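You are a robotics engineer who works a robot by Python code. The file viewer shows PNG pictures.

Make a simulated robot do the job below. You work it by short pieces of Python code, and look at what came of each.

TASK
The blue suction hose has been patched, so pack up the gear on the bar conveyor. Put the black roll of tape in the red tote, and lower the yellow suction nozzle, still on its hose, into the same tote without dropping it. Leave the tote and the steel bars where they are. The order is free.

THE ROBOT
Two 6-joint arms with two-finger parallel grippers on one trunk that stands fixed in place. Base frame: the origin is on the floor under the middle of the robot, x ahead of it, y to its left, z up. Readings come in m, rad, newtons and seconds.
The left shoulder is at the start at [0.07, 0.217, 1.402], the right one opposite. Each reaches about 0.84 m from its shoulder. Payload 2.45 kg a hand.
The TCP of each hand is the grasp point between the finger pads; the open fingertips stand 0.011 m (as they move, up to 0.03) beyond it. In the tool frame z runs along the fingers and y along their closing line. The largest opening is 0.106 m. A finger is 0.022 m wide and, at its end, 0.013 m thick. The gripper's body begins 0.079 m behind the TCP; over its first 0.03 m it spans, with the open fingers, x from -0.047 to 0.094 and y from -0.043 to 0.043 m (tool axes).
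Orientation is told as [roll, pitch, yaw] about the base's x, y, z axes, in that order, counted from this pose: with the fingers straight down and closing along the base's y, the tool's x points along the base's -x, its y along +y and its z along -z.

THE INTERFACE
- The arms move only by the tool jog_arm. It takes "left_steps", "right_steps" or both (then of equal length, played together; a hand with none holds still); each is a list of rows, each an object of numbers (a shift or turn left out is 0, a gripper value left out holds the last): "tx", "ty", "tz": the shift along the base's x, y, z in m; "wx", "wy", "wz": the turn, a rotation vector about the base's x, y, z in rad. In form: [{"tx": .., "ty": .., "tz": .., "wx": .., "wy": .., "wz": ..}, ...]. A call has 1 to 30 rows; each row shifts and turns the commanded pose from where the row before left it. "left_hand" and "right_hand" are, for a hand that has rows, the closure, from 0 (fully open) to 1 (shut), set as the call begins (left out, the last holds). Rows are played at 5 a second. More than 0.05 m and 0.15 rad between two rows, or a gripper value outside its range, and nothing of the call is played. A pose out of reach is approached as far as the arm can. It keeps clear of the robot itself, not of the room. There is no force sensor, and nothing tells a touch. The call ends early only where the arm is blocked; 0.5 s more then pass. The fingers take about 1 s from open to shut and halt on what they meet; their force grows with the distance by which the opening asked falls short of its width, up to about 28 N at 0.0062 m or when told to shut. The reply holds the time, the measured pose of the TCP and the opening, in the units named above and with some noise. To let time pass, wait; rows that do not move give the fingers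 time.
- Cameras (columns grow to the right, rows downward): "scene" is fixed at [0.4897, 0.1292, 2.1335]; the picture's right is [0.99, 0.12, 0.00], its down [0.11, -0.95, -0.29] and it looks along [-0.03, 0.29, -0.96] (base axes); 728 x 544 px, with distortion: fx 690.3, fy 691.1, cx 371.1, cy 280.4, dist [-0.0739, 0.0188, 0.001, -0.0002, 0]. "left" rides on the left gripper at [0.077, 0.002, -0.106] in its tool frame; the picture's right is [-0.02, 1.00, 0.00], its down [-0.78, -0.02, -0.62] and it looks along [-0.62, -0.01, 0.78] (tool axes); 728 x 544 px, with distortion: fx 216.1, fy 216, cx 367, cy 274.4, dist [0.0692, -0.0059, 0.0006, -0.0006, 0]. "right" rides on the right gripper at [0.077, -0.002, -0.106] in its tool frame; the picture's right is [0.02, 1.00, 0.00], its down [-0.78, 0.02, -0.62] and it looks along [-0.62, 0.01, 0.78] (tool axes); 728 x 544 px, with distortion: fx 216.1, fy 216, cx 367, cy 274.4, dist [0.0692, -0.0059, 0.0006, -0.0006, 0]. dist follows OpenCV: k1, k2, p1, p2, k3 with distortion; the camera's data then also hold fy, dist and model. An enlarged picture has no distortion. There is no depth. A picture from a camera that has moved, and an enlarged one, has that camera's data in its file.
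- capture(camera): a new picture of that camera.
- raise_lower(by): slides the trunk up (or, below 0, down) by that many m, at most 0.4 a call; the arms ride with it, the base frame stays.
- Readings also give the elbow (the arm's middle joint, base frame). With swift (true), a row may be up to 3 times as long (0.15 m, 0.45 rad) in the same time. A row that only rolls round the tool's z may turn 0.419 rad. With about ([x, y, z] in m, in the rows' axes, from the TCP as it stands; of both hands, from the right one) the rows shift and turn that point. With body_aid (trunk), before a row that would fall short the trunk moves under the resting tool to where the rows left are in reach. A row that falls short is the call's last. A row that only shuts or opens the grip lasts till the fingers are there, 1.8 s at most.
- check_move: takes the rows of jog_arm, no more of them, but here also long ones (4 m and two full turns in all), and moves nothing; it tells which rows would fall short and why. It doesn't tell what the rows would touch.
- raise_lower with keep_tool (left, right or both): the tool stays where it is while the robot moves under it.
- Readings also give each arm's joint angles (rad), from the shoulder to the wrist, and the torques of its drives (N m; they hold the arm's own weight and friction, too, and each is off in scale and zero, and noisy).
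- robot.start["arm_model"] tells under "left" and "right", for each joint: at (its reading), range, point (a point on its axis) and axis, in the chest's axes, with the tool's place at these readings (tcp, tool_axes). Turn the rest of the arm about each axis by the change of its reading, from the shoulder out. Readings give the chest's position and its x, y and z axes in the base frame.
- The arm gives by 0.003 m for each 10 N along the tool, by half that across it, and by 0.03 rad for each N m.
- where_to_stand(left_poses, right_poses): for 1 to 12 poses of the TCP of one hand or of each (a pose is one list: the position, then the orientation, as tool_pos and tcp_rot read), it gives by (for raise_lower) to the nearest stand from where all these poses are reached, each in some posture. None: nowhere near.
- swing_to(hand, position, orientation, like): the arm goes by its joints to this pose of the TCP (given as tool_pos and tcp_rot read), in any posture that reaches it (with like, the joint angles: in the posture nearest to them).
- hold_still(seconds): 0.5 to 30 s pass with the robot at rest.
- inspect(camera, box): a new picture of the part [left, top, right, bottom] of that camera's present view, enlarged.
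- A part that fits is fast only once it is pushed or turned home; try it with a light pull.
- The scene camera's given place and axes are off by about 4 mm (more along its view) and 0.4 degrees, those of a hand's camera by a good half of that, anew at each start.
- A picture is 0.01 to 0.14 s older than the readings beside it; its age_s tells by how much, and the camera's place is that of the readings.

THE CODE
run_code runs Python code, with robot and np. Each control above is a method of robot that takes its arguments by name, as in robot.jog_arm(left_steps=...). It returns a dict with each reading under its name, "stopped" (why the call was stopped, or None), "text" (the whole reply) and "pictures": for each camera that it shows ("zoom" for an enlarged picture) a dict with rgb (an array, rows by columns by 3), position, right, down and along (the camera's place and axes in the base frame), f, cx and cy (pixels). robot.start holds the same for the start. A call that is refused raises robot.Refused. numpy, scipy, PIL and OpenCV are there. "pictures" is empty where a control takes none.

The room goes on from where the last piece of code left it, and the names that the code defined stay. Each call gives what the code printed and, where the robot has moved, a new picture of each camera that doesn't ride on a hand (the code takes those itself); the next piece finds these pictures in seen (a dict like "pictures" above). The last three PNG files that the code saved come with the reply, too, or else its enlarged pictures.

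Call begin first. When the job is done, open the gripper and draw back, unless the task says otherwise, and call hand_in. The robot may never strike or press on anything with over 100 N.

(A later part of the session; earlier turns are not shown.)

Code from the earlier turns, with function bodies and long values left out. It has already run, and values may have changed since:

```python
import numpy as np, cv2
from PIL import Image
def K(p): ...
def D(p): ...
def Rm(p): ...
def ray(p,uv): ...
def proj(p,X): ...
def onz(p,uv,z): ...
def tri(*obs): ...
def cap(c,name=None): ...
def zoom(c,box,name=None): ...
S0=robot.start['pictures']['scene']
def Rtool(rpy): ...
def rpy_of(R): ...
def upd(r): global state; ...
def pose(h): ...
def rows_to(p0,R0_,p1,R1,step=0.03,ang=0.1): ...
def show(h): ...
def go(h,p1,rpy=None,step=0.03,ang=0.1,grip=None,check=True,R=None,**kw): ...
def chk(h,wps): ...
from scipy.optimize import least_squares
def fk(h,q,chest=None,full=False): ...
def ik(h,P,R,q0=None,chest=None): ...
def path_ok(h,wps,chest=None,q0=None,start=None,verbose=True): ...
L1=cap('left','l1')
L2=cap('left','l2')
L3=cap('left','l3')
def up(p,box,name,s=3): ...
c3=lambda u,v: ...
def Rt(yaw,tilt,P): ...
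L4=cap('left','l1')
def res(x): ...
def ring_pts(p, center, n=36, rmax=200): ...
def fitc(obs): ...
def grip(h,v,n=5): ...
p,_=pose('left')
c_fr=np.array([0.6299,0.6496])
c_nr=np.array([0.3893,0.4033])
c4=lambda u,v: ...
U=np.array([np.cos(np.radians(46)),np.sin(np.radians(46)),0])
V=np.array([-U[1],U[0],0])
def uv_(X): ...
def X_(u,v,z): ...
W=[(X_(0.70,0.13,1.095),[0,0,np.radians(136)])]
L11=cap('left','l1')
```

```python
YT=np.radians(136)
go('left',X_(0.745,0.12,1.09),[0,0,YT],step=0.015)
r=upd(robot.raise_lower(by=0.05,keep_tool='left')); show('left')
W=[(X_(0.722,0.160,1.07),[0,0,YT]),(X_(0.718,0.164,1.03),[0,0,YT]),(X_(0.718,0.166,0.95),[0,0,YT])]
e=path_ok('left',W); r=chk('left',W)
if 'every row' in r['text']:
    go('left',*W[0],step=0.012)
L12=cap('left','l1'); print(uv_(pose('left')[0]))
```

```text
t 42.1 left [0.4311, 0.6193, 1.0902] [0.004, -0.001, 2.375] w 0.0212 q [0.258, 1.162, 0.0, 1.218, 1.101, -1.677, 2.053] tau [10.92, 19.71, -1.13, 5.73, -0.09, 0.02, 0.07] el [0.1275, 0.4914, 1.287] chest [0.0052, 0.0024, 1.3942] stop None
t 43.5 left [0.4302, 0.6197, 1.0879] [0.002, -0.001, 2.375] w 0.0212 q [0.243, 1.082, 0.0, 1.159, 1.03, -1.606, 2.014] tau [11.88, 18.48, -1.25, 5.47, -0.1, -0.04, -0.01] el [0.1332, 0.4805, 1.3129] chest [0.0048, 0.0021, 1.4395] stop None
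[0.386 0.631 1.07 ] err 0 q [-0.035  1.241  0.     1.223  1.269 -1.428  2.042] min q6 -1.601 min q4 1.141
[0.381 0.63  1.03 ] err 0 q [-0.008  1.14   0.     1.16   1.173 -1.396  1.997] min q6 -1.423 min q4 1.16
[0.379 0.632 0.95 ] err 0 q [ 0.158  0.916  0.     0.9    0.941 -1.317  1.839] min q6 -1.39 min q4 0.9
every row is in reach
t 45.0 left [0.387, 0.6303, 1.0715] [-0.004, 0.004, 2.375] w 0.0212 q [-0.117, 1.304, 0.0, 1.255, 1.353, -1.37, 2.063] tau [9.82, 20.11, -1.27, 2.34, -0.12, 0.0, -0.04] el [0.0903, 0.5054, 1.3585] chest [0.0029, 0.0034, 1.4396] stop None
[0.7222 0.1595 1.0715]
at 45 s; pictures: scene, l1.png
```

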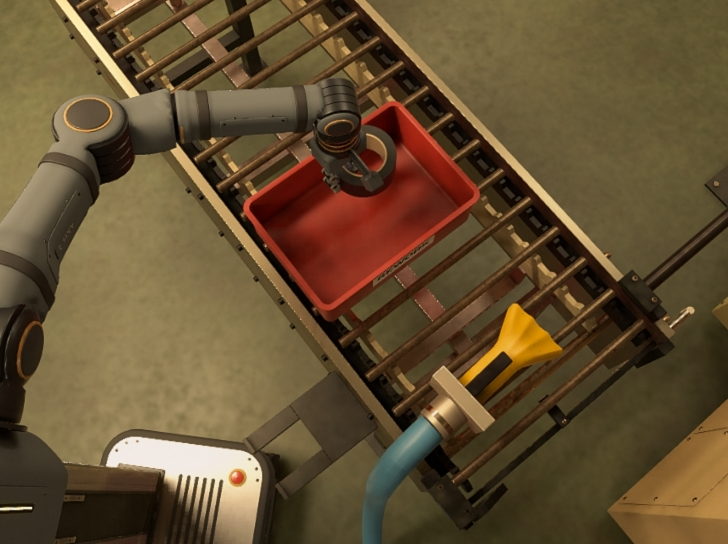

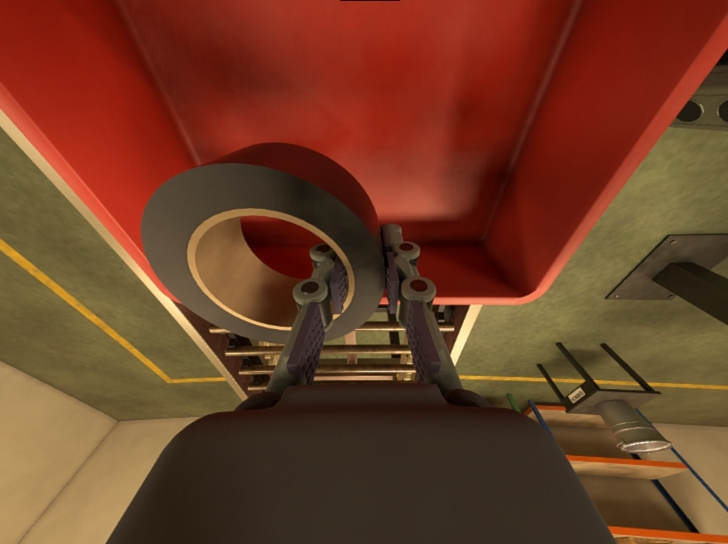

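```python
print('rim inner',uv_(onz(L12,(470,296),1.024)),'outer',uv_(onz(L12,(470,305),1.024)),'floor edge',uv_(onz(L12,(450,241),0.92)))
p,_=pose('left'); Pt=ring_pts(L12,(272,270),rmax=110)
def fitz(p,pts,r=0.0415):
    s=least_squares(lambda x:[np.linalg.norm(onz(p,uv,x[2])[:2]-x[:2])-r for uv in pts],np.r_[pose('left')[0]+0.05*U+[0,0,.015]],loss='cauchy',f_scale=0.0005); return s.x
x=fitz(L12,Pt); print('tape top centre',uv_(x),uv_(x-p))
go('left',X_(0.720,0.161,1.02),[0,0,YT],step=0.012)
go('left',X_(0.718,0.164,0.965),[0,0,YT],step=0.012)
L13=cap('left','l1'); print(uv_(pose('left')[0]))
print('floor NL',tri((L13,(524,277)),(L11,(458,260))))
```

```text
rim inner [0.6237 0.2317 1.024 ] outer [0.6205 0.2441 1.024 ] floor edge [0.6123 0.2306 0.92  ]
tape top centre [0.7697 0.1588 1.0867] [ 0.0474 -0.0007  0.0152]
t 47.1 left [0.3829, 0.6321, 1.0197] [0.0, -0.004, 2.366] w 0.0212 q [-0.012, 1.126, 0.0, 1.152, 1.162, -1.381, 1.984] tau [9.83, 19.66, -1.13, 4.23, -0.11, 0.0, 0.01] el [0.0971, 0.4871, 1.3114] chest [0.0034, 0.0033, 1.4396] stop None
t 48.6 left [0.3827, 0.6294, 0.967] [-0.002, 0.004, 2.376] w 0.0212 q [0.089, 0.972, 0.0, 0.998, 1.009, -1.335, 1.897] tau [9.52, 19.93, -1.03, 6.12, 0.0, 0.11, 0.02] el [0.1148, 0.4661, 1.2772] chest [0.0047, 0.0024, 1.4398] stop None
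[0.7186 0.1619 0.967 ]
floor NL (array([0.1972, 0.5677, 0.8803]), [0.0083, 0.0083])
at 49 s; pictures: scene, l1.png
```

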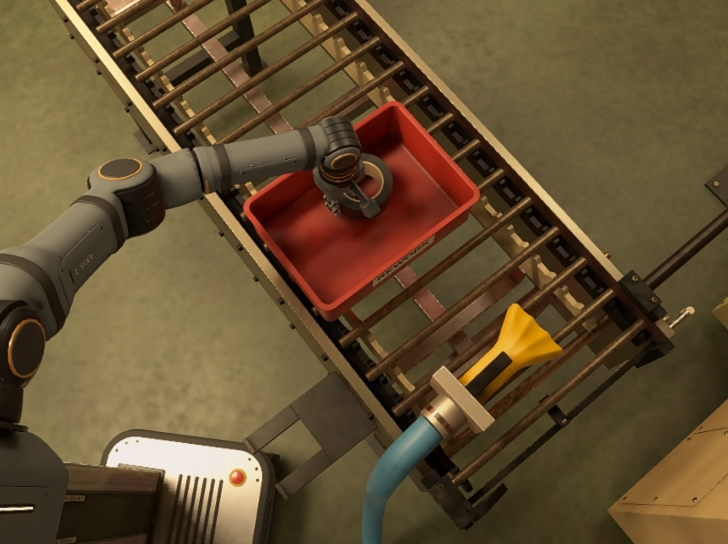

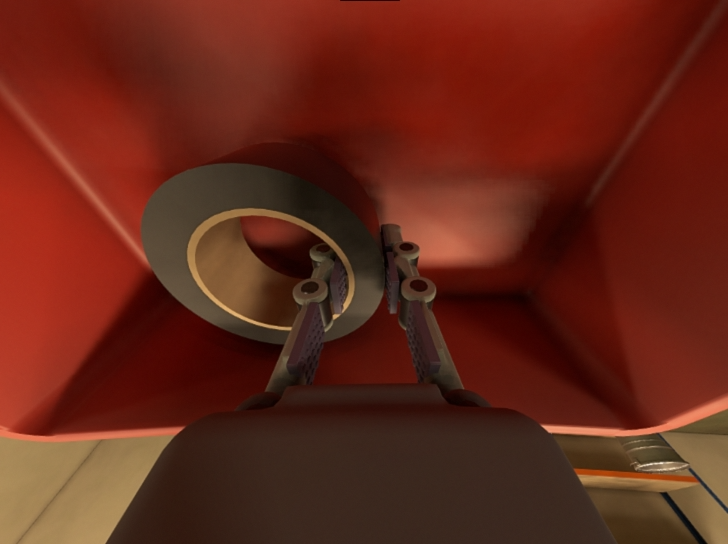

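```python
print('floor NL',tri((L13,(530,292)),(L11,(458,260)),(L12,(483,240))))
def nudge(h,d,w=(0,0,0),n=1):
    r=upd(robot.jog_arm(**{h+'_steps':[dict(tx=d[0]/n,ty=d[1]/n,tz=d[2]/n,wx=w[0]/n,wy=w[1]/n,wz=w[2]/n)]*n})); return r
go('left',X_(0.718,0.167,0.957),[0,0,YT],step=0.005)
for i in range(3):
    nudge('left',[0,0,-0.0025]); show('left'); p=cap('left'); print(uv_(fitz(p,ring_pts(p,(272,270),rmax=110))))
Image.fromarray(p['rgb']).save('l1.png')
```

```text
floor NL (array([0.223 , 0.569 , 0.9144]), [0.0017, 0.0028, 0.0022])
t 49.6 left [0.3783, 0.6326, 0.9561] [0.0, -0.001, 2.375] w 0.0212 q [0.103, 0.953, 0.0, 0.956, 0.99, -1.316, 1.871] tau [9.99, 18.95, -1.17, 5.77, -0.13, 0.01, 0.04] el [0.1193, 0.4586, 1.2687] chest [0.0045, 0.0024, 1.4398] stop None
t 50.3 left [0.3776, 0.6323, 0.9541] [0.0, -0.003, 2.375] w 0.0212 q [0.099, 0.949, 0.0, 0.956, 0.986, -1.312, 1.871] tau [9.22, 19.41, -1.06, 5.41, -0.02, 0.1, 0.0] el [0.1137, 0.4581, 1.271] chest [0.0045, 0.0024, 1.4398] stop None
[0.765  0.1652 0.9695]
t 51.1 left [0.3769, 0.6331, 0.9508] [0.0, -0.003, 2.375] w 0.0212 q [0.108, 0.942, 0.0, 0.944, 0.979, -1.309, 1.864] tau [9.18, 19.17, -1.09, 5.88, -0.02, 0.14, 0.05] el [0.1153, 0.4556, 1.2722] chest [0.0046, 0.0025, 1.4398] stop None
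[0.7647 0.1658 0.9672]
t 51.6 left [0.3759, 0.6333, 0.9504] [0.0, -0.003, 2.375] w 0.0212 q [0.108, 0.941, 0.0, 0.941, 0.979, -1.306, 1.861] tau [9.43, 17.73, -0.97, 5.34, -0.07, 0.06, 0.01] el [0.1194, 0.4556, 1.2707] chest [0.0043, 0.0023, 1.4398] stop None
[0.7651 0.1663 0.9659]
at 52 s; pictures: scene, l1.png
```

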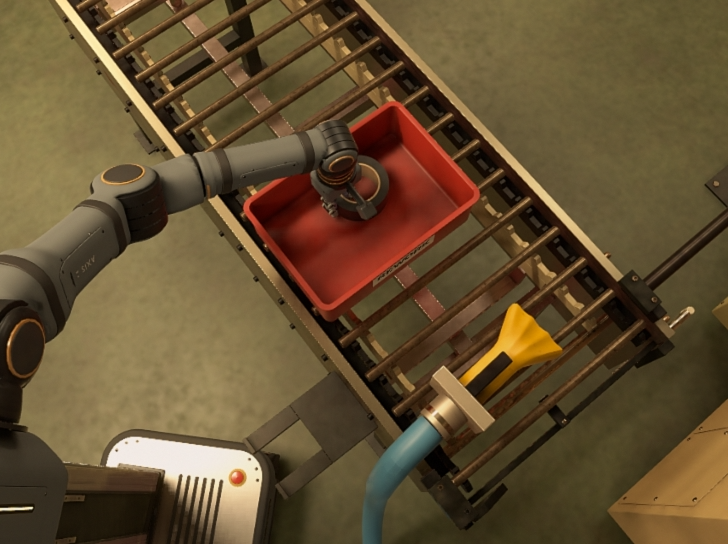

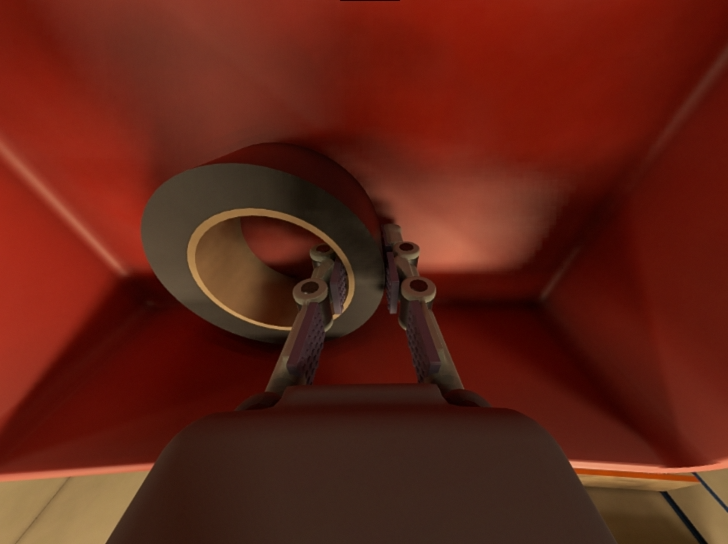

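```python
grip('left',0.72,4); grip('left',0.55,3)
L14=cap('left','l1'); print(uv_(fitz(L14,ring_pts(L14,(272,270),rmax=110))))
go('left',X_(0.720,0.165,1.01),[0,0,YT],step=0.012)
W=[(X_(0.74,0.14,1.07),[0,0,YT]),(X_(0.78,0.06,1.12),[0,0,1.8])]
e=path_ok('left',W); r=chk('left',W)
if 'every row' in r['text']:
    go('left',*W[0],step=0.02); go('left',*W[1],step=0.025)
L15=cap('left','l2')
```

```text
t 52.7 left [0.377, 0.634, 0.9497] [0.0, -0.003, 2.375] w 0.0296 q [0.119, 0.935, 0.0, 0.929, 0.97, -1.307, 1.854] tau [9.25, 18.23, -0.94, 5.27, -0.05, -0.04, 0.0] el [0.1193, 0.453, 1.2676] chest [0.0042, 0.0019, 1.4398] stop None
t 53.7 left [0.3767, 0.6341, 0.9499] [0.002, -0.003, 2.375] w 0.0478 q [0.119, 0.935, 0.0, 0.927, 0.972, -1.309, 1.852] tau [8.96, 18.19, -0.98, 5.52, -0.01, -0.03, 0.02] el [0.119, 0.457, 1.2713] chest [0.0042, 0.002, 1.4398] stop None
[0.7656 0.1675 0.9647]
t 55.4 left [0.3794, 0.63, 1.0064] [0.002, -0.007, 2.374] w 0.0478 q [-0.003, 1.093, 0.0, 1.127, 1.129, -1.368, 1.976] tau [8.57, 19.19, -0.9, 3.99, 0.04, -0.11, -0.04] el [0.0988, 0.4801, 1.3038] chest [0.0056, 0.0013, 1.4392] stop None
[0.413 0.63  1.07 ] err 0 q [ 0.201  1.084  0.     1.116  1.046 -1.549  1.975] min q6 -1.549 min q4 1.111
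[0.499 0.603 1.12 ] err 0 q [ 0.702  0.825  0.     0.889  0.604 -1.747  1.31 ] min q6 -1.747 min q4 0.889
every row is in reach
t 56.6 left [0.4178, 0.6291, 1.0696] [-0.001, 0.0, 2.373] w 0.0478 q [0.183, 1.096, 0.0, 1.129, 1.065, -1.538, 1.984] tau [10.38, 18.16, -1.11, 4.84, -0.09, -0.1, -0.03] el [0.1241, 0.4815, 1.3101] chest [0.0051, 0.0029, 1.4399] stop None
t 58.4 left [0.497, 0.6045, 1.1236] [-0.002, 0.006, 1.8] w 0.0478 q [0.668, 0.852, 0.0, 0.93, 0.651, -1.756, 1.326] tau [14.81, 12.87, -1.08, 8.19, -0.07, -0.11, 0.0] el [0.2169, 0.4416, 1.3036] chest [0.0051, 0.003, 1.4399] stop None
at 58 s; pictures: scene, l1.png, l2.png
```

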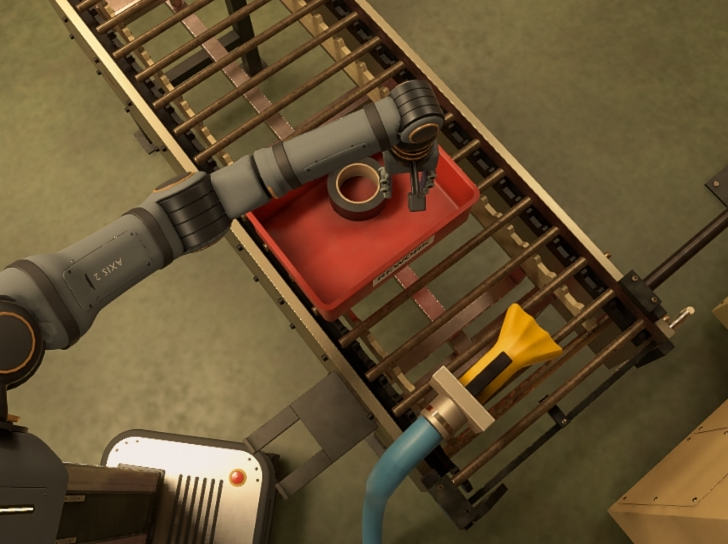

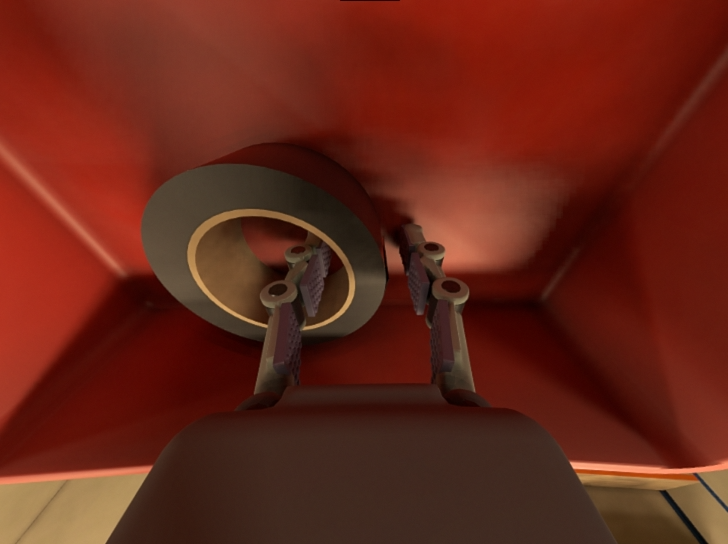

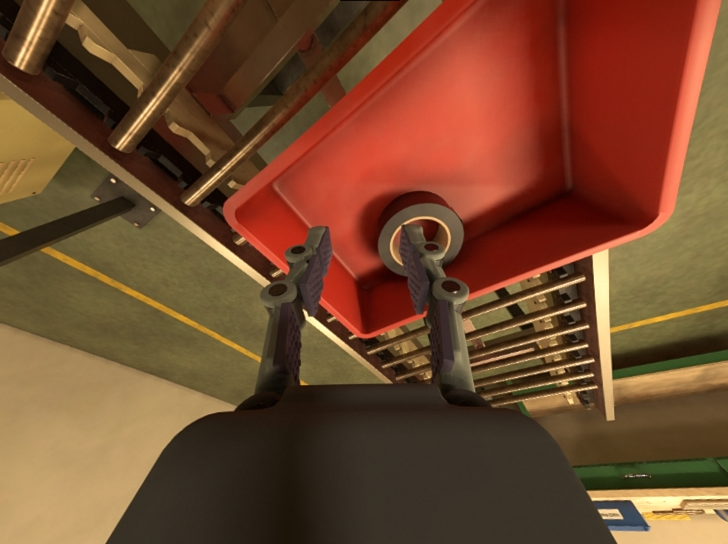

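```python
W=[(X_(0.76,-0.04,1.13),[0,0,0.5]),(X_(0.70,-0.10,1.10),[0,0,np.radians(-44)]),(X_(0.69,-0.10,1.04),[0,0,np.radians(-44)])]
e=path_ok('left',W); r=chk('left',W)
if 'every row' in r['text']:
    go('left',*W[0],step=0.025,ang=0.14,grip=0.0); go('left',*W[1],step=0.025,ang=0.14)
    L16=cap('left','l1'); ZL16=zoom('left',[200,130,560,400],'z1')
```

```text
[0.557 0.519 1.13 ] err 0 q [ 0.8    0.625  0.     0.941  0.432 -1.821  0.136] min q6 -1.821 min q4 0.917
[0.558 0.434 1.1  ] err 0 q [ 0.645  0.5    0.     1.182  0.411 -1.866 -0.96 ] min q6 -1.866 min q4 0.993
[0.551 0.427 1.04 ] err 0 q [ 0.567  0.465  0.     1.128  0.392 -1.734 -0.964] min q6 -1.845 min q4 1.128
every row is in reach
t 60.8 left [0.5572, 0.5173, 1.129] [0.001, 0.001, 0.495] w 0.1055 q [0.77, 0.642, 0.0, 0.983, 0.461, -1.831, 0.143] tau [17.01, 10.65, -1.27, 8.94, 0.03, -0.04, 0.04] el [0.2608, 0.392, 1.2879] chest [0.0061, 0.0009, 1.4406] stop None
t 63.3 left [0.5582, 0.4348, 1.098] [-0.001, 0.003, -0.765] w 0.1055 q [0.627, 0.517, 0.0, 1.208, 0.431, -1.873, -0.953] tau [16.76, 7.99, -1.31, 9.11, -0.05, -0.12, -0.01] el [0.2462, 0.3668, 1.25] chest [0.006, 0.0007, 1.4406] stop None
at 63 s; pictures: scene, l1.png, z1.png
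```

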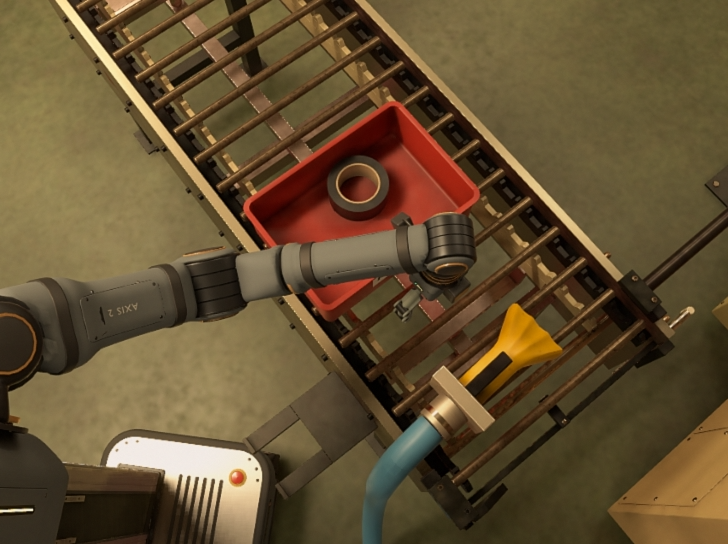

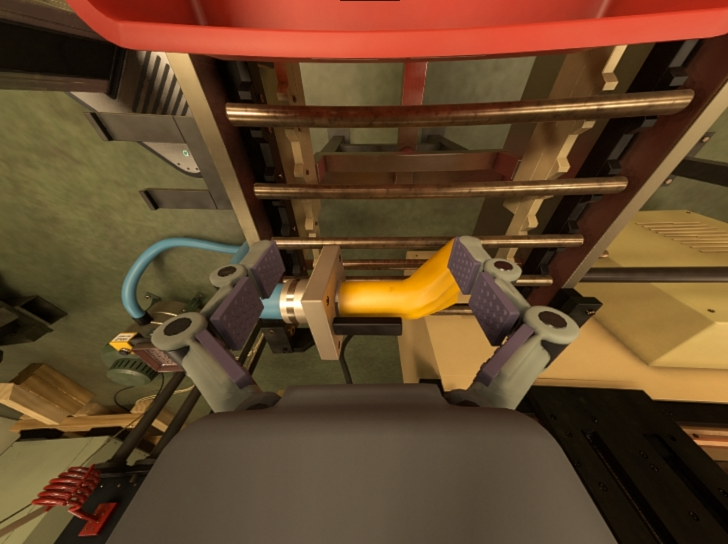

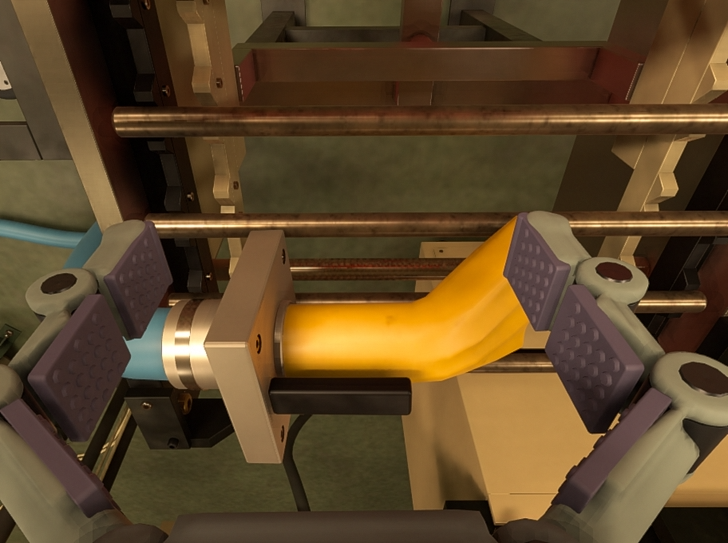

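```python
def tu(*o):
    X,e=tri(*o); return uv_(X),e
print('handle FL top',tu((ZL16,(410,394)),(L2,c3(628,592)),(L1,(388,216))))
print('handle FR top',tu((ZL16,(410,414)),(L2,c3(587,617)),(L1,(372,229))))
print('handle BL top',tu((ZL16,(271,392)),(L2,c3(278,272))))
print('handle BR top',tu((ZL16,(277,413)),(L2,c3(238,318))))
print('handle FL bot',tu((ZL16,(410,378)),(L2,c3(646,580))))
print('flange FLtop',tu((ZL16,(244,342)),(L2,c3(355,130)),(L1,(373,90))))
print('flange FRtop',tu((ZL16,(282,463)),(L2,c3(105,412)),(L1,(275,195))))
print('flange BLtop',tu((ZL16,(205,342)),(L1,(349,48))))
print('flange FLbot',tu((ZL16,(282,230)),(L2,c3(643,152))))
print('mouth L',tu((L2,c3(975,625)),(L1,(451,214)),(L3,(184,184)),(L4,(216,88))))
print('ferrule end',uv_(onz(ZL16,(165,345),0.99)))
for yaw in (48,):
  for pit in (-0.15,0,0.2):
    for (u,v,z) in [(0.68,-0.245,1.03),(0.68,-0.245,1.17),(0.70,-0.1,1.17),(0.70,0.0,1.17),(0.70,0.07,1.17),(0.70,0.07,1.11),(0.70,0.07,1.04)]:
        q,e=ik('left',X_(u,v,z),Rtool([0,pit,np.radians(yaw)]),q0=[0.6,.6,0,1,.5,-1.7,0.3],chest=[.005,0.002,1.465]); print(pit,u,v,z,q,e)
```

```text
handle FL top (array([ 0.7378, -0.239 ,  1.0318]), [0.0027, 0.0009, 0.0023])
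handle FR top (array([ 0.7399, -0.2614,  1.0302]), [0.0025, 0.0015, 0.0013])
handle BL top (array([ 0.6524, -0.2486,  1.0222]), [0.002, 0.002])
handle BR top (array([ 0.6548, -0.2645,  1.0266]), [0.0021, 0.0021])
handle FL bot (array([ 0.7411, -0.2443,  1.0158]), [0.0018, 0.0018])
flange FLtop (array([ 0.6469, -0.1957,  1.0319]), [0.001, 0.0012, 0.0006])
flange FRtop (array([ 0.6539, -0.3151,  1.0317]), [0.0018, 0.0014, 0.0004])
flange BLtop (array([ 0.6231, -0.1974,  1.028 ]), [0.0012, 0.0012])
flange FLbot (array([ 0.6511, -0.2068,  0.8923]), [0.0008, 0.0008])
mouth L (array([ 0.8377, -0.1827,  0.9286]), [0.0022, 0.0022, 0.005, 0.0043])
ferrule end [ 0.5794 -0.2377  0.99  ]
-0.15 0.68 -0.245 1.03 [ 0.84   0.135  0.     0.674 -0.012 -1.408  0.743] 0.0
-0.15 0.68 -0.245 1.17 [ 8.840e-01  1.570e-01  0.000e+00  1.031e+00 -1.000e-03 -1.809e+00
  7.220e-01] 0.0
-0.15 0.7 -0.1 1.17 [ 0.592  0.528  0.     1.406  0.374 -1.907  0.704] 0.0
-0.15 0.7 0.0 1.17 [ 0.31   0.923  0.     1.571  0.808 -1.779  0.808] 0.0
-0.15 0.7 0.07 1.17 [-0.144  1.473  0.     1.621  1.345 -1.339  0.91 ] 0.0
-0.15 0.7 0.07 1.11 [-0.048  1.189  0.     1.552  1.079 -1.415  0.831] 0.0
-0.15 0.7 0.07 1.04 [ 0.006  0.969  0.     1.419  0.873 -1.378  0.726] 0.0
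0 0.68 -0.245 1.03 [ 1.109  0.162  0.     0.191  0.073 -1.299  0.674] 0.0037
0 0.68 -0.245 1.17 [ 1.009  0.186  0.     0.809  0.101 -1.825  0.705] 0.0
0 0.7 -0.1 1.17 [ 0.699  0.522  0.     1.234  0.426 -1.969  0.658] 0.0
0 0.7 0.0 1.17 [ 0.445  0.85   0.     1.408  0.8   -1.905  0.708] 0.0
0 0.7 0.07 1.17 [ 0.181  1.166  0.     1.459  1.148 -1.707  0.734] 0.0
0 0.7 0.07 1.11 [ 0.154  1.047  0.     1.388  1.029 -1.632  0.679] 0.0
0 0.7 0.07 1.04 [ 0.17   0.895  0.     1.249  0.877 -1.537  0.589] 0.0
0.2 0.68 -0.245 1.03 [ 1.114  0.202  0.     0.191  0.208 -1.417  0.612] 0.0313
0.2 0.68 -0.245 1.17 [ 1.334  0.213  0.     0.191  0.167 -1.684  0.633] 0.0042
0.2 0.7 -0.1 1.17 [ 0.88   0.501  0.     0.909  0.435 -2.007  0.566] 0.0044
0.2 0.7 0.0 1.17 [ 0.6    0.783  0.     1.165  0.774 -2.007  0.588] 0.0095
0.2 0.7 0.07 1.17 [ 0.453  0.976  0.     1.202  0.978 -1.971  0.56 ] 0.0
0.2 0.7 0.07 1.11 [ 0.408  0.904  0.     1.118  0.907 -1.856  0.503] 0.0
0.2 0.7 0.07 1.04 [ 0.423  0.798  0.     0.945  0.791 -1.715  0.409] 0.0
at 63 s; pictures: none, as the robot has not moved
```

```python
YN=np.radians(48.5)
W=[(X_(0.69,-0.16,1.13),[0,0,0.1]),(X_(0.672,-0.255,1.12),[0,0,YN])]
e=path_ok('left',W); r=chk('left',W)
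if 'every row' in r['text']:
    go('left',*W[0],step=0.025,ang=0.14); go('left',*W[1],step=0.025,ang=0.14,grip=0.5)
    L17=cap('left','l1'); ZL17=zoom('left',[230,80,500,330],'z1')
```

```text
[0.594 0.385 1.13 ] err 0 q [ 0.784  0.367  0.     1.108  0.272 -1.915 -0.071] min q6 -1.915 min q4 1.108
[0.65  0.306 1.12 ] err 0 q [ 0.983  0.163  0.     0.78   0.091 -1.768  0.728] min q6 -1.9 min q4 0.78
every row is in reach
t 65.8 left [0.5954, 0.3854, 1.1308] [0.0, -0.004, 0.097] w 0.1055 q [0.766, 0.379, 0.0, 1.152, 0.29, -1.932, -0.066] tau [18.56, 6.38, -1.03, 9.29, 0.0, 0.01, -0.01] el [0.2853, 0.3264, 1.2617] chest [0.0063, 0.0004, 1.4406] stop None
t 67.5 left [0.6512, 0.3058, 1.1209] [0.0, -0.002, 0.853] w 0.0532 q [0.953, 0.168, 0.0, 0.85, 0.099, -1.801, 0.738] tau [21.03, 2.9, -1.09, 10.05, 0.02, -0.03, -0.01] el [0.3254, 0.2663, 1.2959] chest [0.0056, -0.0003, 1.4394] stop None
at 68 s; pictures: scene, l1.png, z1.png
```

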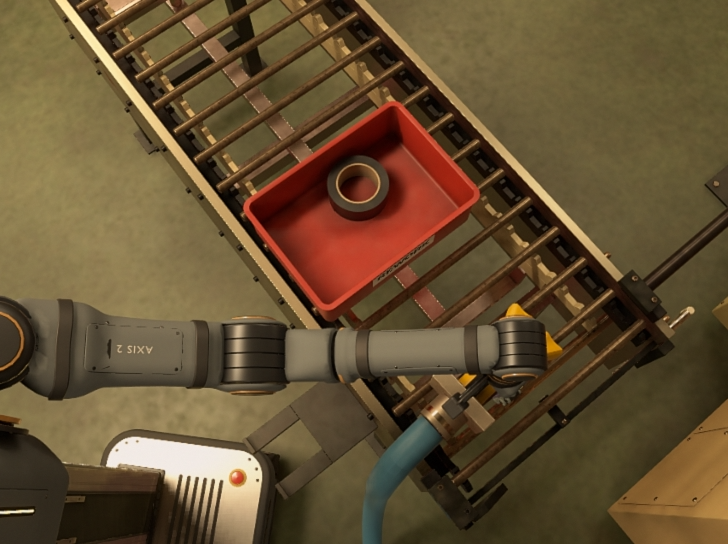

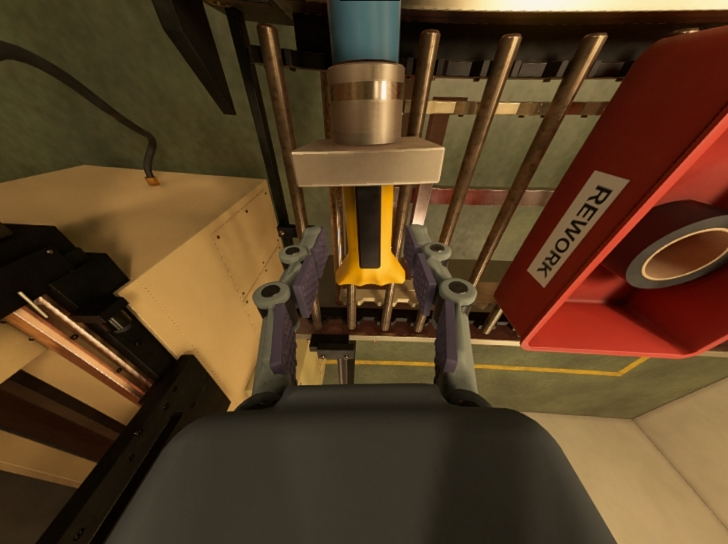

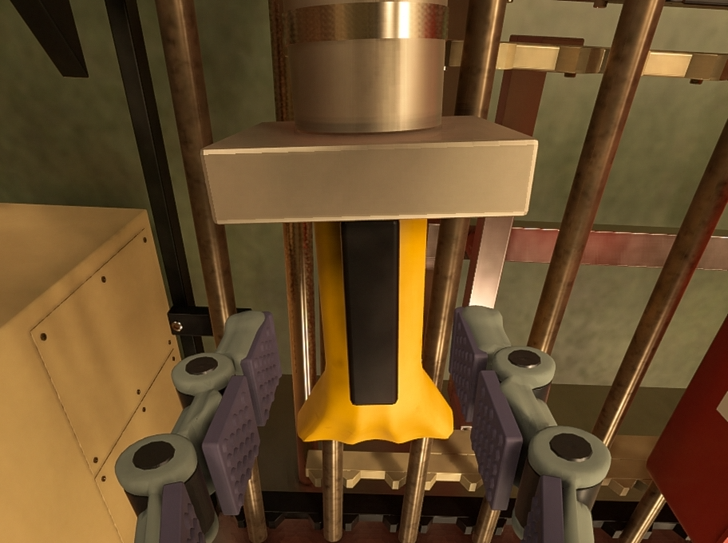

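```python
print('handle FL',tu((ZL16,(410,394)),(ZL17,(397,404))))
print('handle FR',tu((ZL16,(410,414)),(ZL17,(351,404))))
print('flange FL',tu((ZL16,(244,342)),(ZL17,(527,215))))
print('flange FR',tu((ZL16,(282,463)),(ZL17,(216,223))))
print('flange BL',tu((ZL16,(205,342)),(ZL17,(538,140))))
print('flange BR',tu((ZL16,(247,463)),(ZL17,(202,149))))
print('flange BL bot',tu((ZL16,(249,230)),(ZL17,(471,115))))
print('mouth L',tu((L2,c3(975,625)),(L1,(451,214)),(ZL17,(454,432))),'R',tu((L2,c3(812,716)),(L1,(388,259)),(ZL17,(298,437))))
for a in [(342,224),(400,222),(351,404),(397,404)]: print(uv_(onz(ZL17,a,1.028)))
print('ferrule end',[uv_(onz(L17,a,0.972)) for a in [(328,68),(404,66)]])
p,_=pose('right'); print(p)
W=[([0.66,-0.17,1.20],[0,-0.55,1.7])]
path_ok('right',W); r=chk('right',W)
if 'every row' in r['text']:
    go('right',*W[0]); R4=cap('right','r1'); zoom('right',[260,160,470,370],'z1')
```

```text
handle FL (array([ 0.7402, -0.2398,  1.0315]), [0.0005, 0.0005])
handle FR (array([ 0.7424, -0.2627,  1.0293]), [0.0004, 0.0004])
flange FL (array([ 0.6476, -0.1955,  1.0311]), [0.0008, 0.0008])
flange FR (array([ 0.6551, -0.3153,  1.0313]), [0.0006, 0.0006])
flange BL (array([ 0.6241, -0.1971,  1.0284]), [0.0004, 0.0004])
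flange BR (array([ 0.6298, -0.3162,  1.0306]), [0.0006, 0.0006])
flange BL bot (array([ 0.6296, -0.1989,  0.9058]), [0.001, 0.001])
mouth L (array([ 0.8366, -0.1825,  0.9337]), [0.0002, 0.0029, 0.0026]) R (array([ 0.8519, -0.3058,  0.9283]), [0.0012, 0.002, 0.0016])
[ 0.6546 -0.2666  1.028 ]
[ 0.6532 -0.2439  1.028 ]
[ 0.7429 -0.2626  1.028 ]
[ 0.7423 -0.2394  1.028 ]
ferrule end [array([ 0.5796, -0.2907,  0.972 ]), array([ 0.5767, -0.2282,  0.972 ])]
[ 0.652  -0.2173  1.1922]
[ 0.66 -0.17  1.2 ] err 0 q [ 1.177  0.112  0.     0.58   0.603 -1.848 -1.663] min q6 -1.948 min q4 0.58
every row is in reach
t 70.2 right [0.6589, -0.1679, 1.2003] [0.007, -0.551, 1.703] w 0.106 q [1.127, 0.113, 0.0, 0.681, 0.618, -1.894, -1.634] tau [18.16, -1.15, 3.68, 6.21, 0.73, -0.15, -0.07] el [0.3515, -0.2491, 1.3398] chest [0.0058, -0.0004, 1.4394] stop None
at 70 s; pictures: scene, r1.png, z1.png
```

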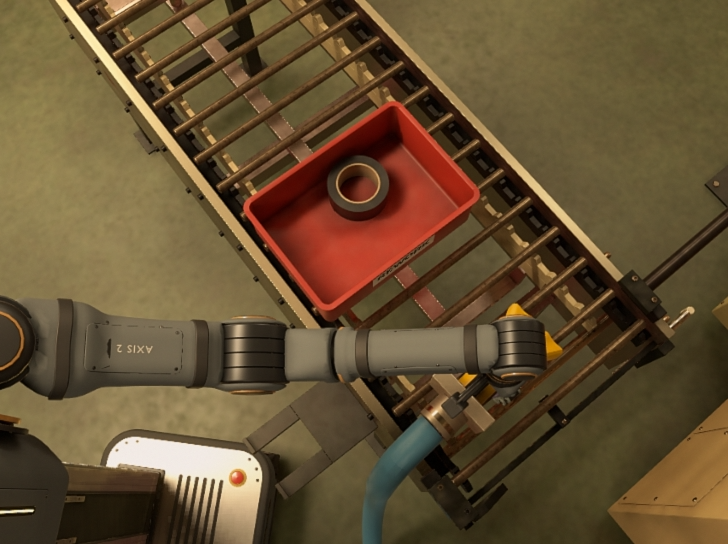

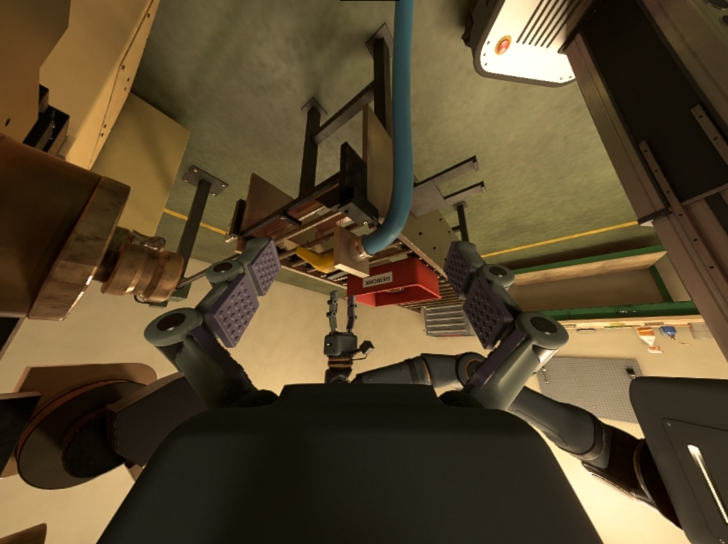

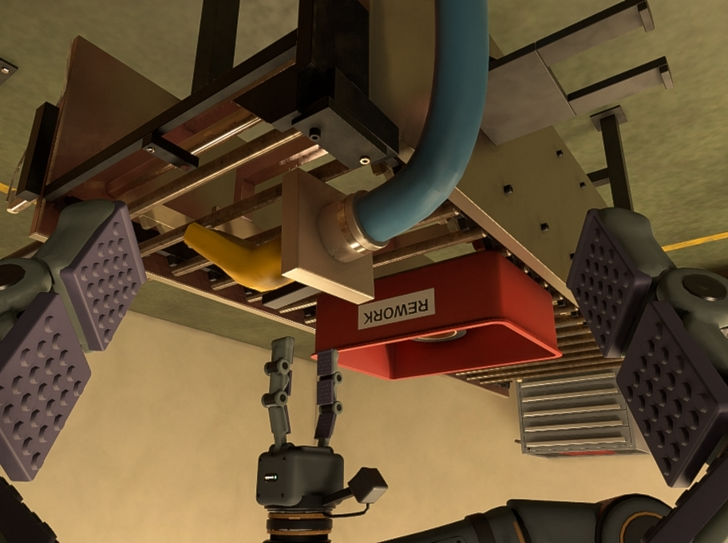

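```python
P_,R_=pose('left')
def intool(p,uv,x):
    o,d=ray(p,uv); o=R_.T@(o-P_); d=R_.T@d; return (o+d*(x-o[0])/d[0]).round(4)
print([intool(ZL17,a,0.010) for a in [(268,312),(243,362),(240,378),(205,445)]])
print('tube edges',[uv_(onz(ZL17,a,0.971)) for a in [(316,230),(428,228)]])
GN=X_(0.671,-0.2545,0)
upd(robot.raise_lower(by=-0.06)); show('left')
W=[(GN+[0,0,1.06],[0,0,np.radians(48.7)]),(GN+[0,0,1.028],[0,0,np.radians(48.7)])]
e=path_ok('left',W); r=chk('left',W)
go('left',*W[0],step=0.01)
L18=cap('left','l1'); ZL18=zoom('left',[230,110,500,360],'z1')
for a in [(366,200)]: print(proj(ZL18,[GN+[0,0,1.03],X_(0.651,-0.2554,1.031),X_(0.741,-0.2512,1.030)]))
```

```text
[array([ 0.01  , -0.0308,  0.0343]), array([ 0.01  , -0.0327,  0.0051]), array([ 0.01  , -0.032 , -0.0025]), array([ 0.01  , -0.0342, -0.0278])]
tube edges [array([ 0.6752, -0.2824,  0.971 ]), array([ 0.6727, -0.2254,  0.971 ])]
t 71.6 left [0.6489, 0.3053, 1.0604] [0.0, -0.002, 0.851] w 0.0532 q [0.948, 0.168, 0.0, 0.846, 0.101, -1.794, 0.737] tau [21.93, 3.29, -1.21, 9.55, -0.03, 0.0, 0.0] el [0.3257, 0.2662, 1.2356] chest [0.0083, 0.0006, 1.3829] stop None
[0.649 0.306 1.06 ] err 0 q [ 0.961  0.164  0.     0.811  0.096 -1.778  0.734] min q6 -1.78 min q4 0.811
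[0.649 0.306 1.028] err 0 q [ 0.947  0.16   0.     0.737  0.094 -1.69   0.731] min q6 -1.764 min q4 0.737
every row is in reach
t 71.9 left [0.65, 0.3051, 1.0603] [0.0, -0.002, 0.851] w 0.0532 q [0.949, 0.169, 0.0, 0.845, 0.101, -1.791, 0.735] tau [21.68, 3.14, -1.28, 9.71, -0.06, -0.04, -0.01] el [0.3267, 0.2675, 1.2361] chest [0.0088, 0.0006, 1.383] stop None
[[367.39212191 276.83993563]
 [366.05037964 217.94461752]
 [371.07597471 427.64199568]]
at 72 s; pictures: scene, l1.png, z1.png
```

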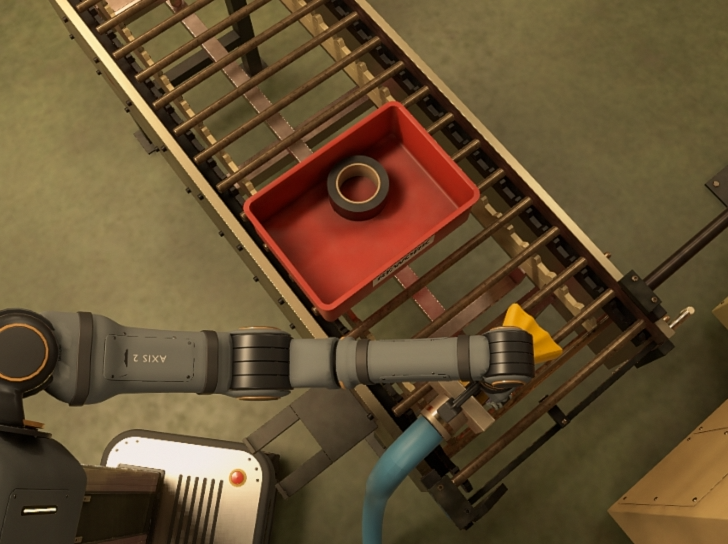

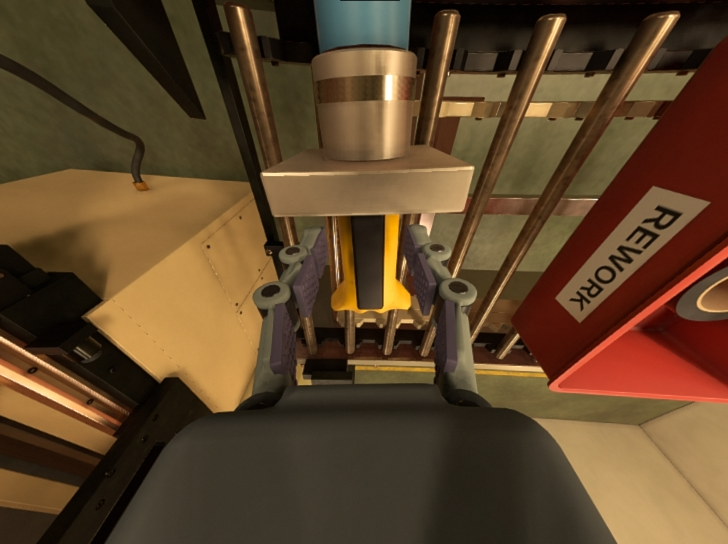

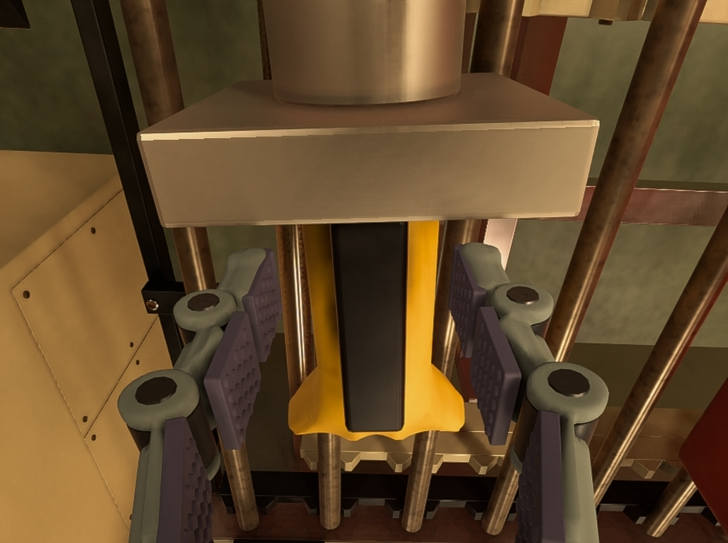

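```python
GN=X_(0.669,-0.2537,0); YN=np.radians(48.7)
go('left',GN+[0,0,1.032],[0,0,YN],step=0.008)
def taus(h,n=6):
    t=[]
    for i in range(n):
        r=upd(robot.hold_still(seconds=0.5)); t.append(r[h+'_joint torques'])
    return np.mean(t,0).round(2)
tau0=taus('left'); print(tau0)
grip('left',0.72,3); grip('left',1.0,4)
L19=cap('left','l1')
def rz(name='z1',box=[270,190,450,370]):
    p=zoom('right',box); Image.fromarray(p['rgb'][::-1,::-1]).save(name+'.png'); return p
RZ1=rz()
```

```text
t 73.2 left [0.6476, 0.3065, 1.031] [0.001, 0.0, 0.851] w 0.0532 q [0.923, 0.166, 0.0, 0.801, 0.101, -1.728, 0.733] tau [20.83, 2.39, -1.16, 10.18, -0.02, -0.05, 0.0] el [0.3219, 0.2671, 1.2308] chest [0.0087, 0.0006, 1.3829] stop None
[21.31  2.65 -1.12  9.71 -0.05 -0.06  0.03]
t 77.4 left [0.6472, 0.3066, 1.0317] [0.0, 0.002, 0.849] w 0.0291 q [0.925, 0.166, 0.0, 0.799, 0.101, -1.726, 0.733] tau [21.12, 3.01, -1.21, 9.95, -0.03, -0.07, 0.04] el [0.3219, 0.2671, 1.2308] chest [0.0086, 0.0006, 1.3829] stop None
t 78.8 left [0.6474, 0.3065, 1.0334] [0.0, 0.002, 0.849] w 0.0235 q [0.927, 0.166, 0.0, 0.799, 0.103, -1.73, 0.733] tau [19.53, 2.16, -1.05, 8.61, -0.07, 0.05, 0.0] el [0.3214, 0.2649, 1.2281] chest [0.0078, 0.0003, 1.383] stop None
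at 79 s; pictures: scene, l1.png, z1.png
```

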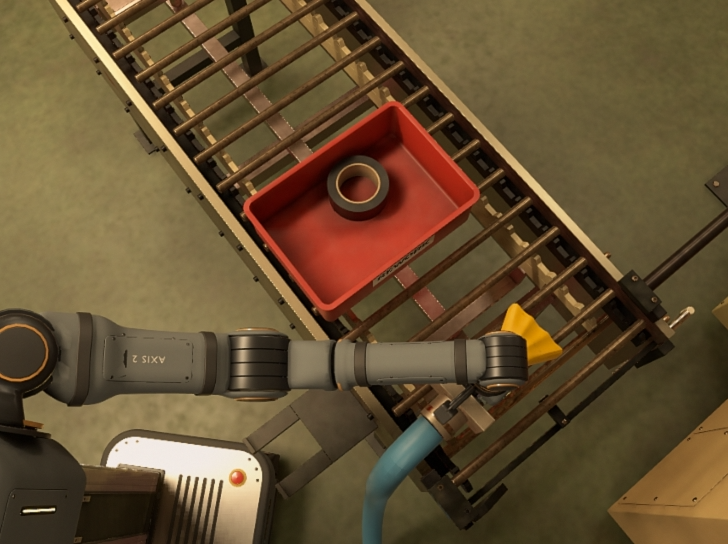

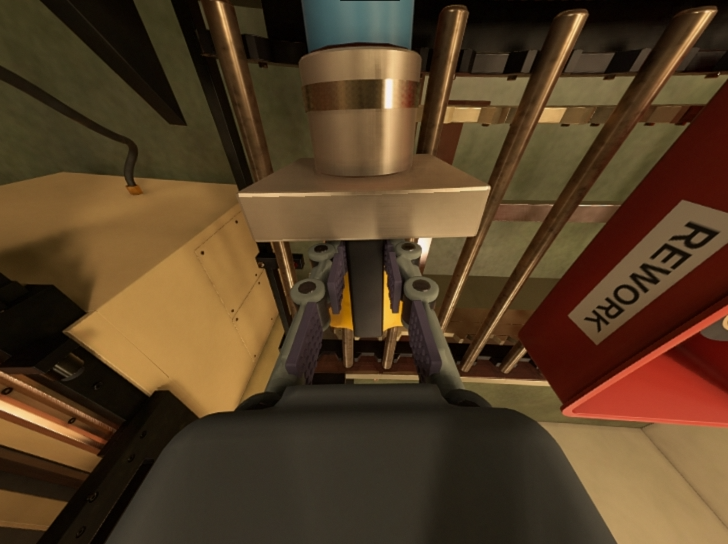

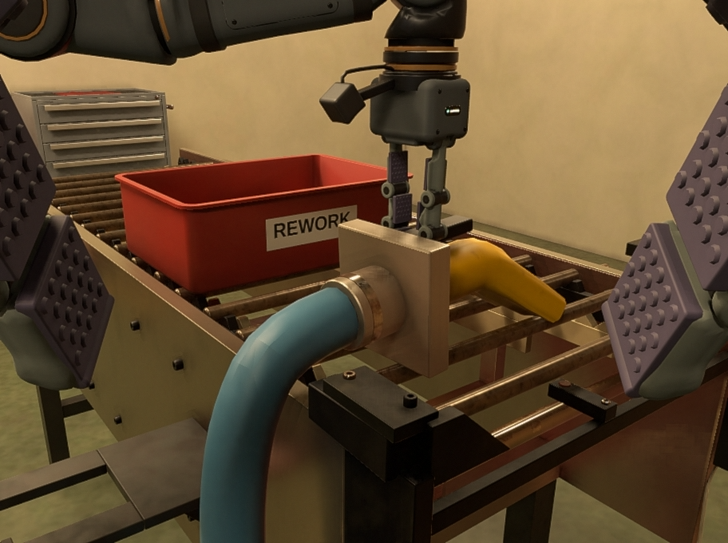

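```python
nudge('left',[0,0,0.02],n=5); show('left')
print(taus('left',4)-tau0)
L20=cap('left','l1'); RZ2=rz()
```

```text
t 81.2 left [0.6482, 0.3077, 1.0512] [-0.002, 0.003, 0.849] w 0.0235 q [0.922, 0.171, 0.0, 0.871, 0.11, -1.794, 0.738] tau [29.06, 3.73, -1.22, 14.99, 0.14, -0.32, 0.1] el [0.3215, 0.2678, 1.2282] chest [0.0086, 0.0017, 1.3829] stop None
[ 8.19  0.77 -0.06  5.05  0.16 -0.18  0.01]
at 83 s; pictures: scene, l1.png, z1.png
```

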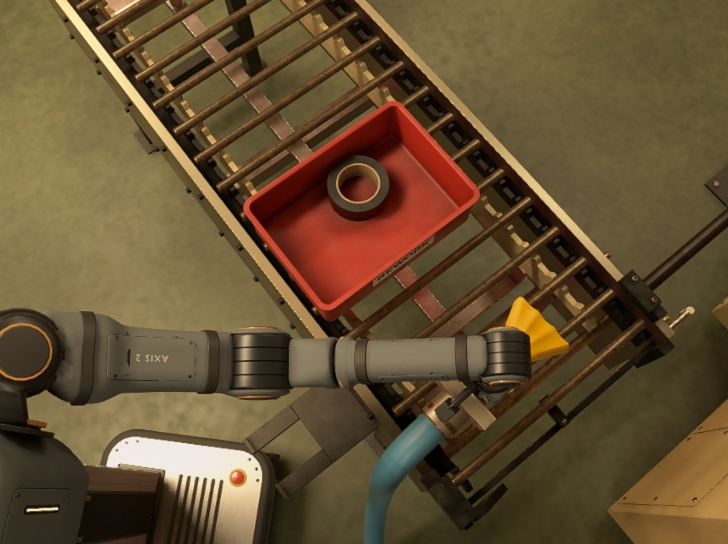

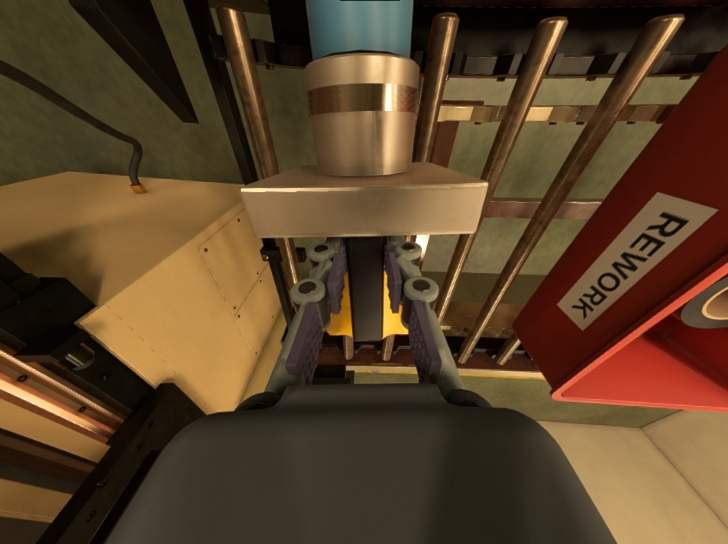

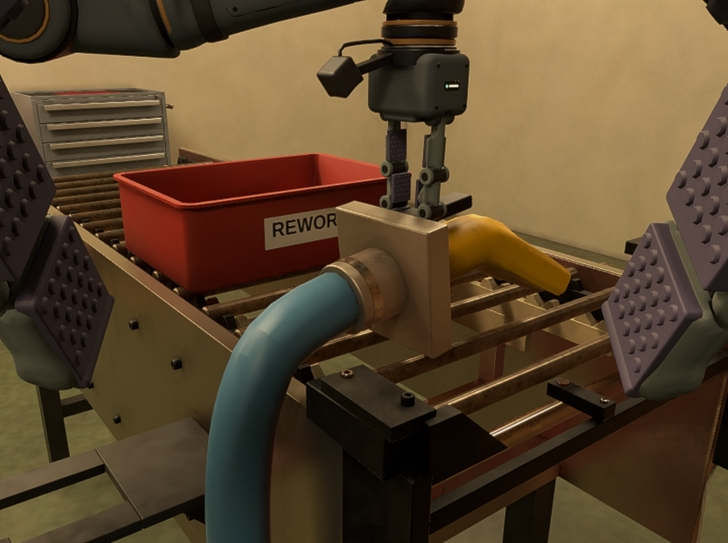

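```python
for i in range(2):
    nudge('left',[0,0,0.02],n=5); show('left')
    print(taus('left',3)-tau0)
    RZ=rz('z%d'%(i+1))
L21=cap('left','l1')
```

```text
t 84.9 left [0.648, 0.3085, 1.0711] [-0.002, 0.003, 0.851] w 0.0235 q [0.942, 0.175, 0.0, 0.899, 0.11, -1.84, 0.738] tau [29.56, 3.35, -0.91, 14.79, 0.14, -0.29, 0.04] el [0.3212, 0.269, 1.2359] chest [0.0087, 0.0017, 1.3828] stop None
[ 8.61  0.92  0.05  4.97  0.14 -0.21 -0.02]
t 87.7 left [0.6478, 0.3064, 1.0912] [-0.002, 0.003, 0.853] w 0.0235 q [0.96, 0.175, 0.0, 0.927, 0.11, -1.888, 0.742] tau [30.56, 2.85, -1.27, 14.17, 0.06, -0.32, -0.05] el [0.3272, 0.2698, 1.2378] chest [0.0086, 0.0016, 1.3829] stop None
[ 8.79  0.75 -0.01  4.99  0.13 -0.21 -0.03]
at 89 s; pictures: scene, z1.png, z2.png, l1.png
```

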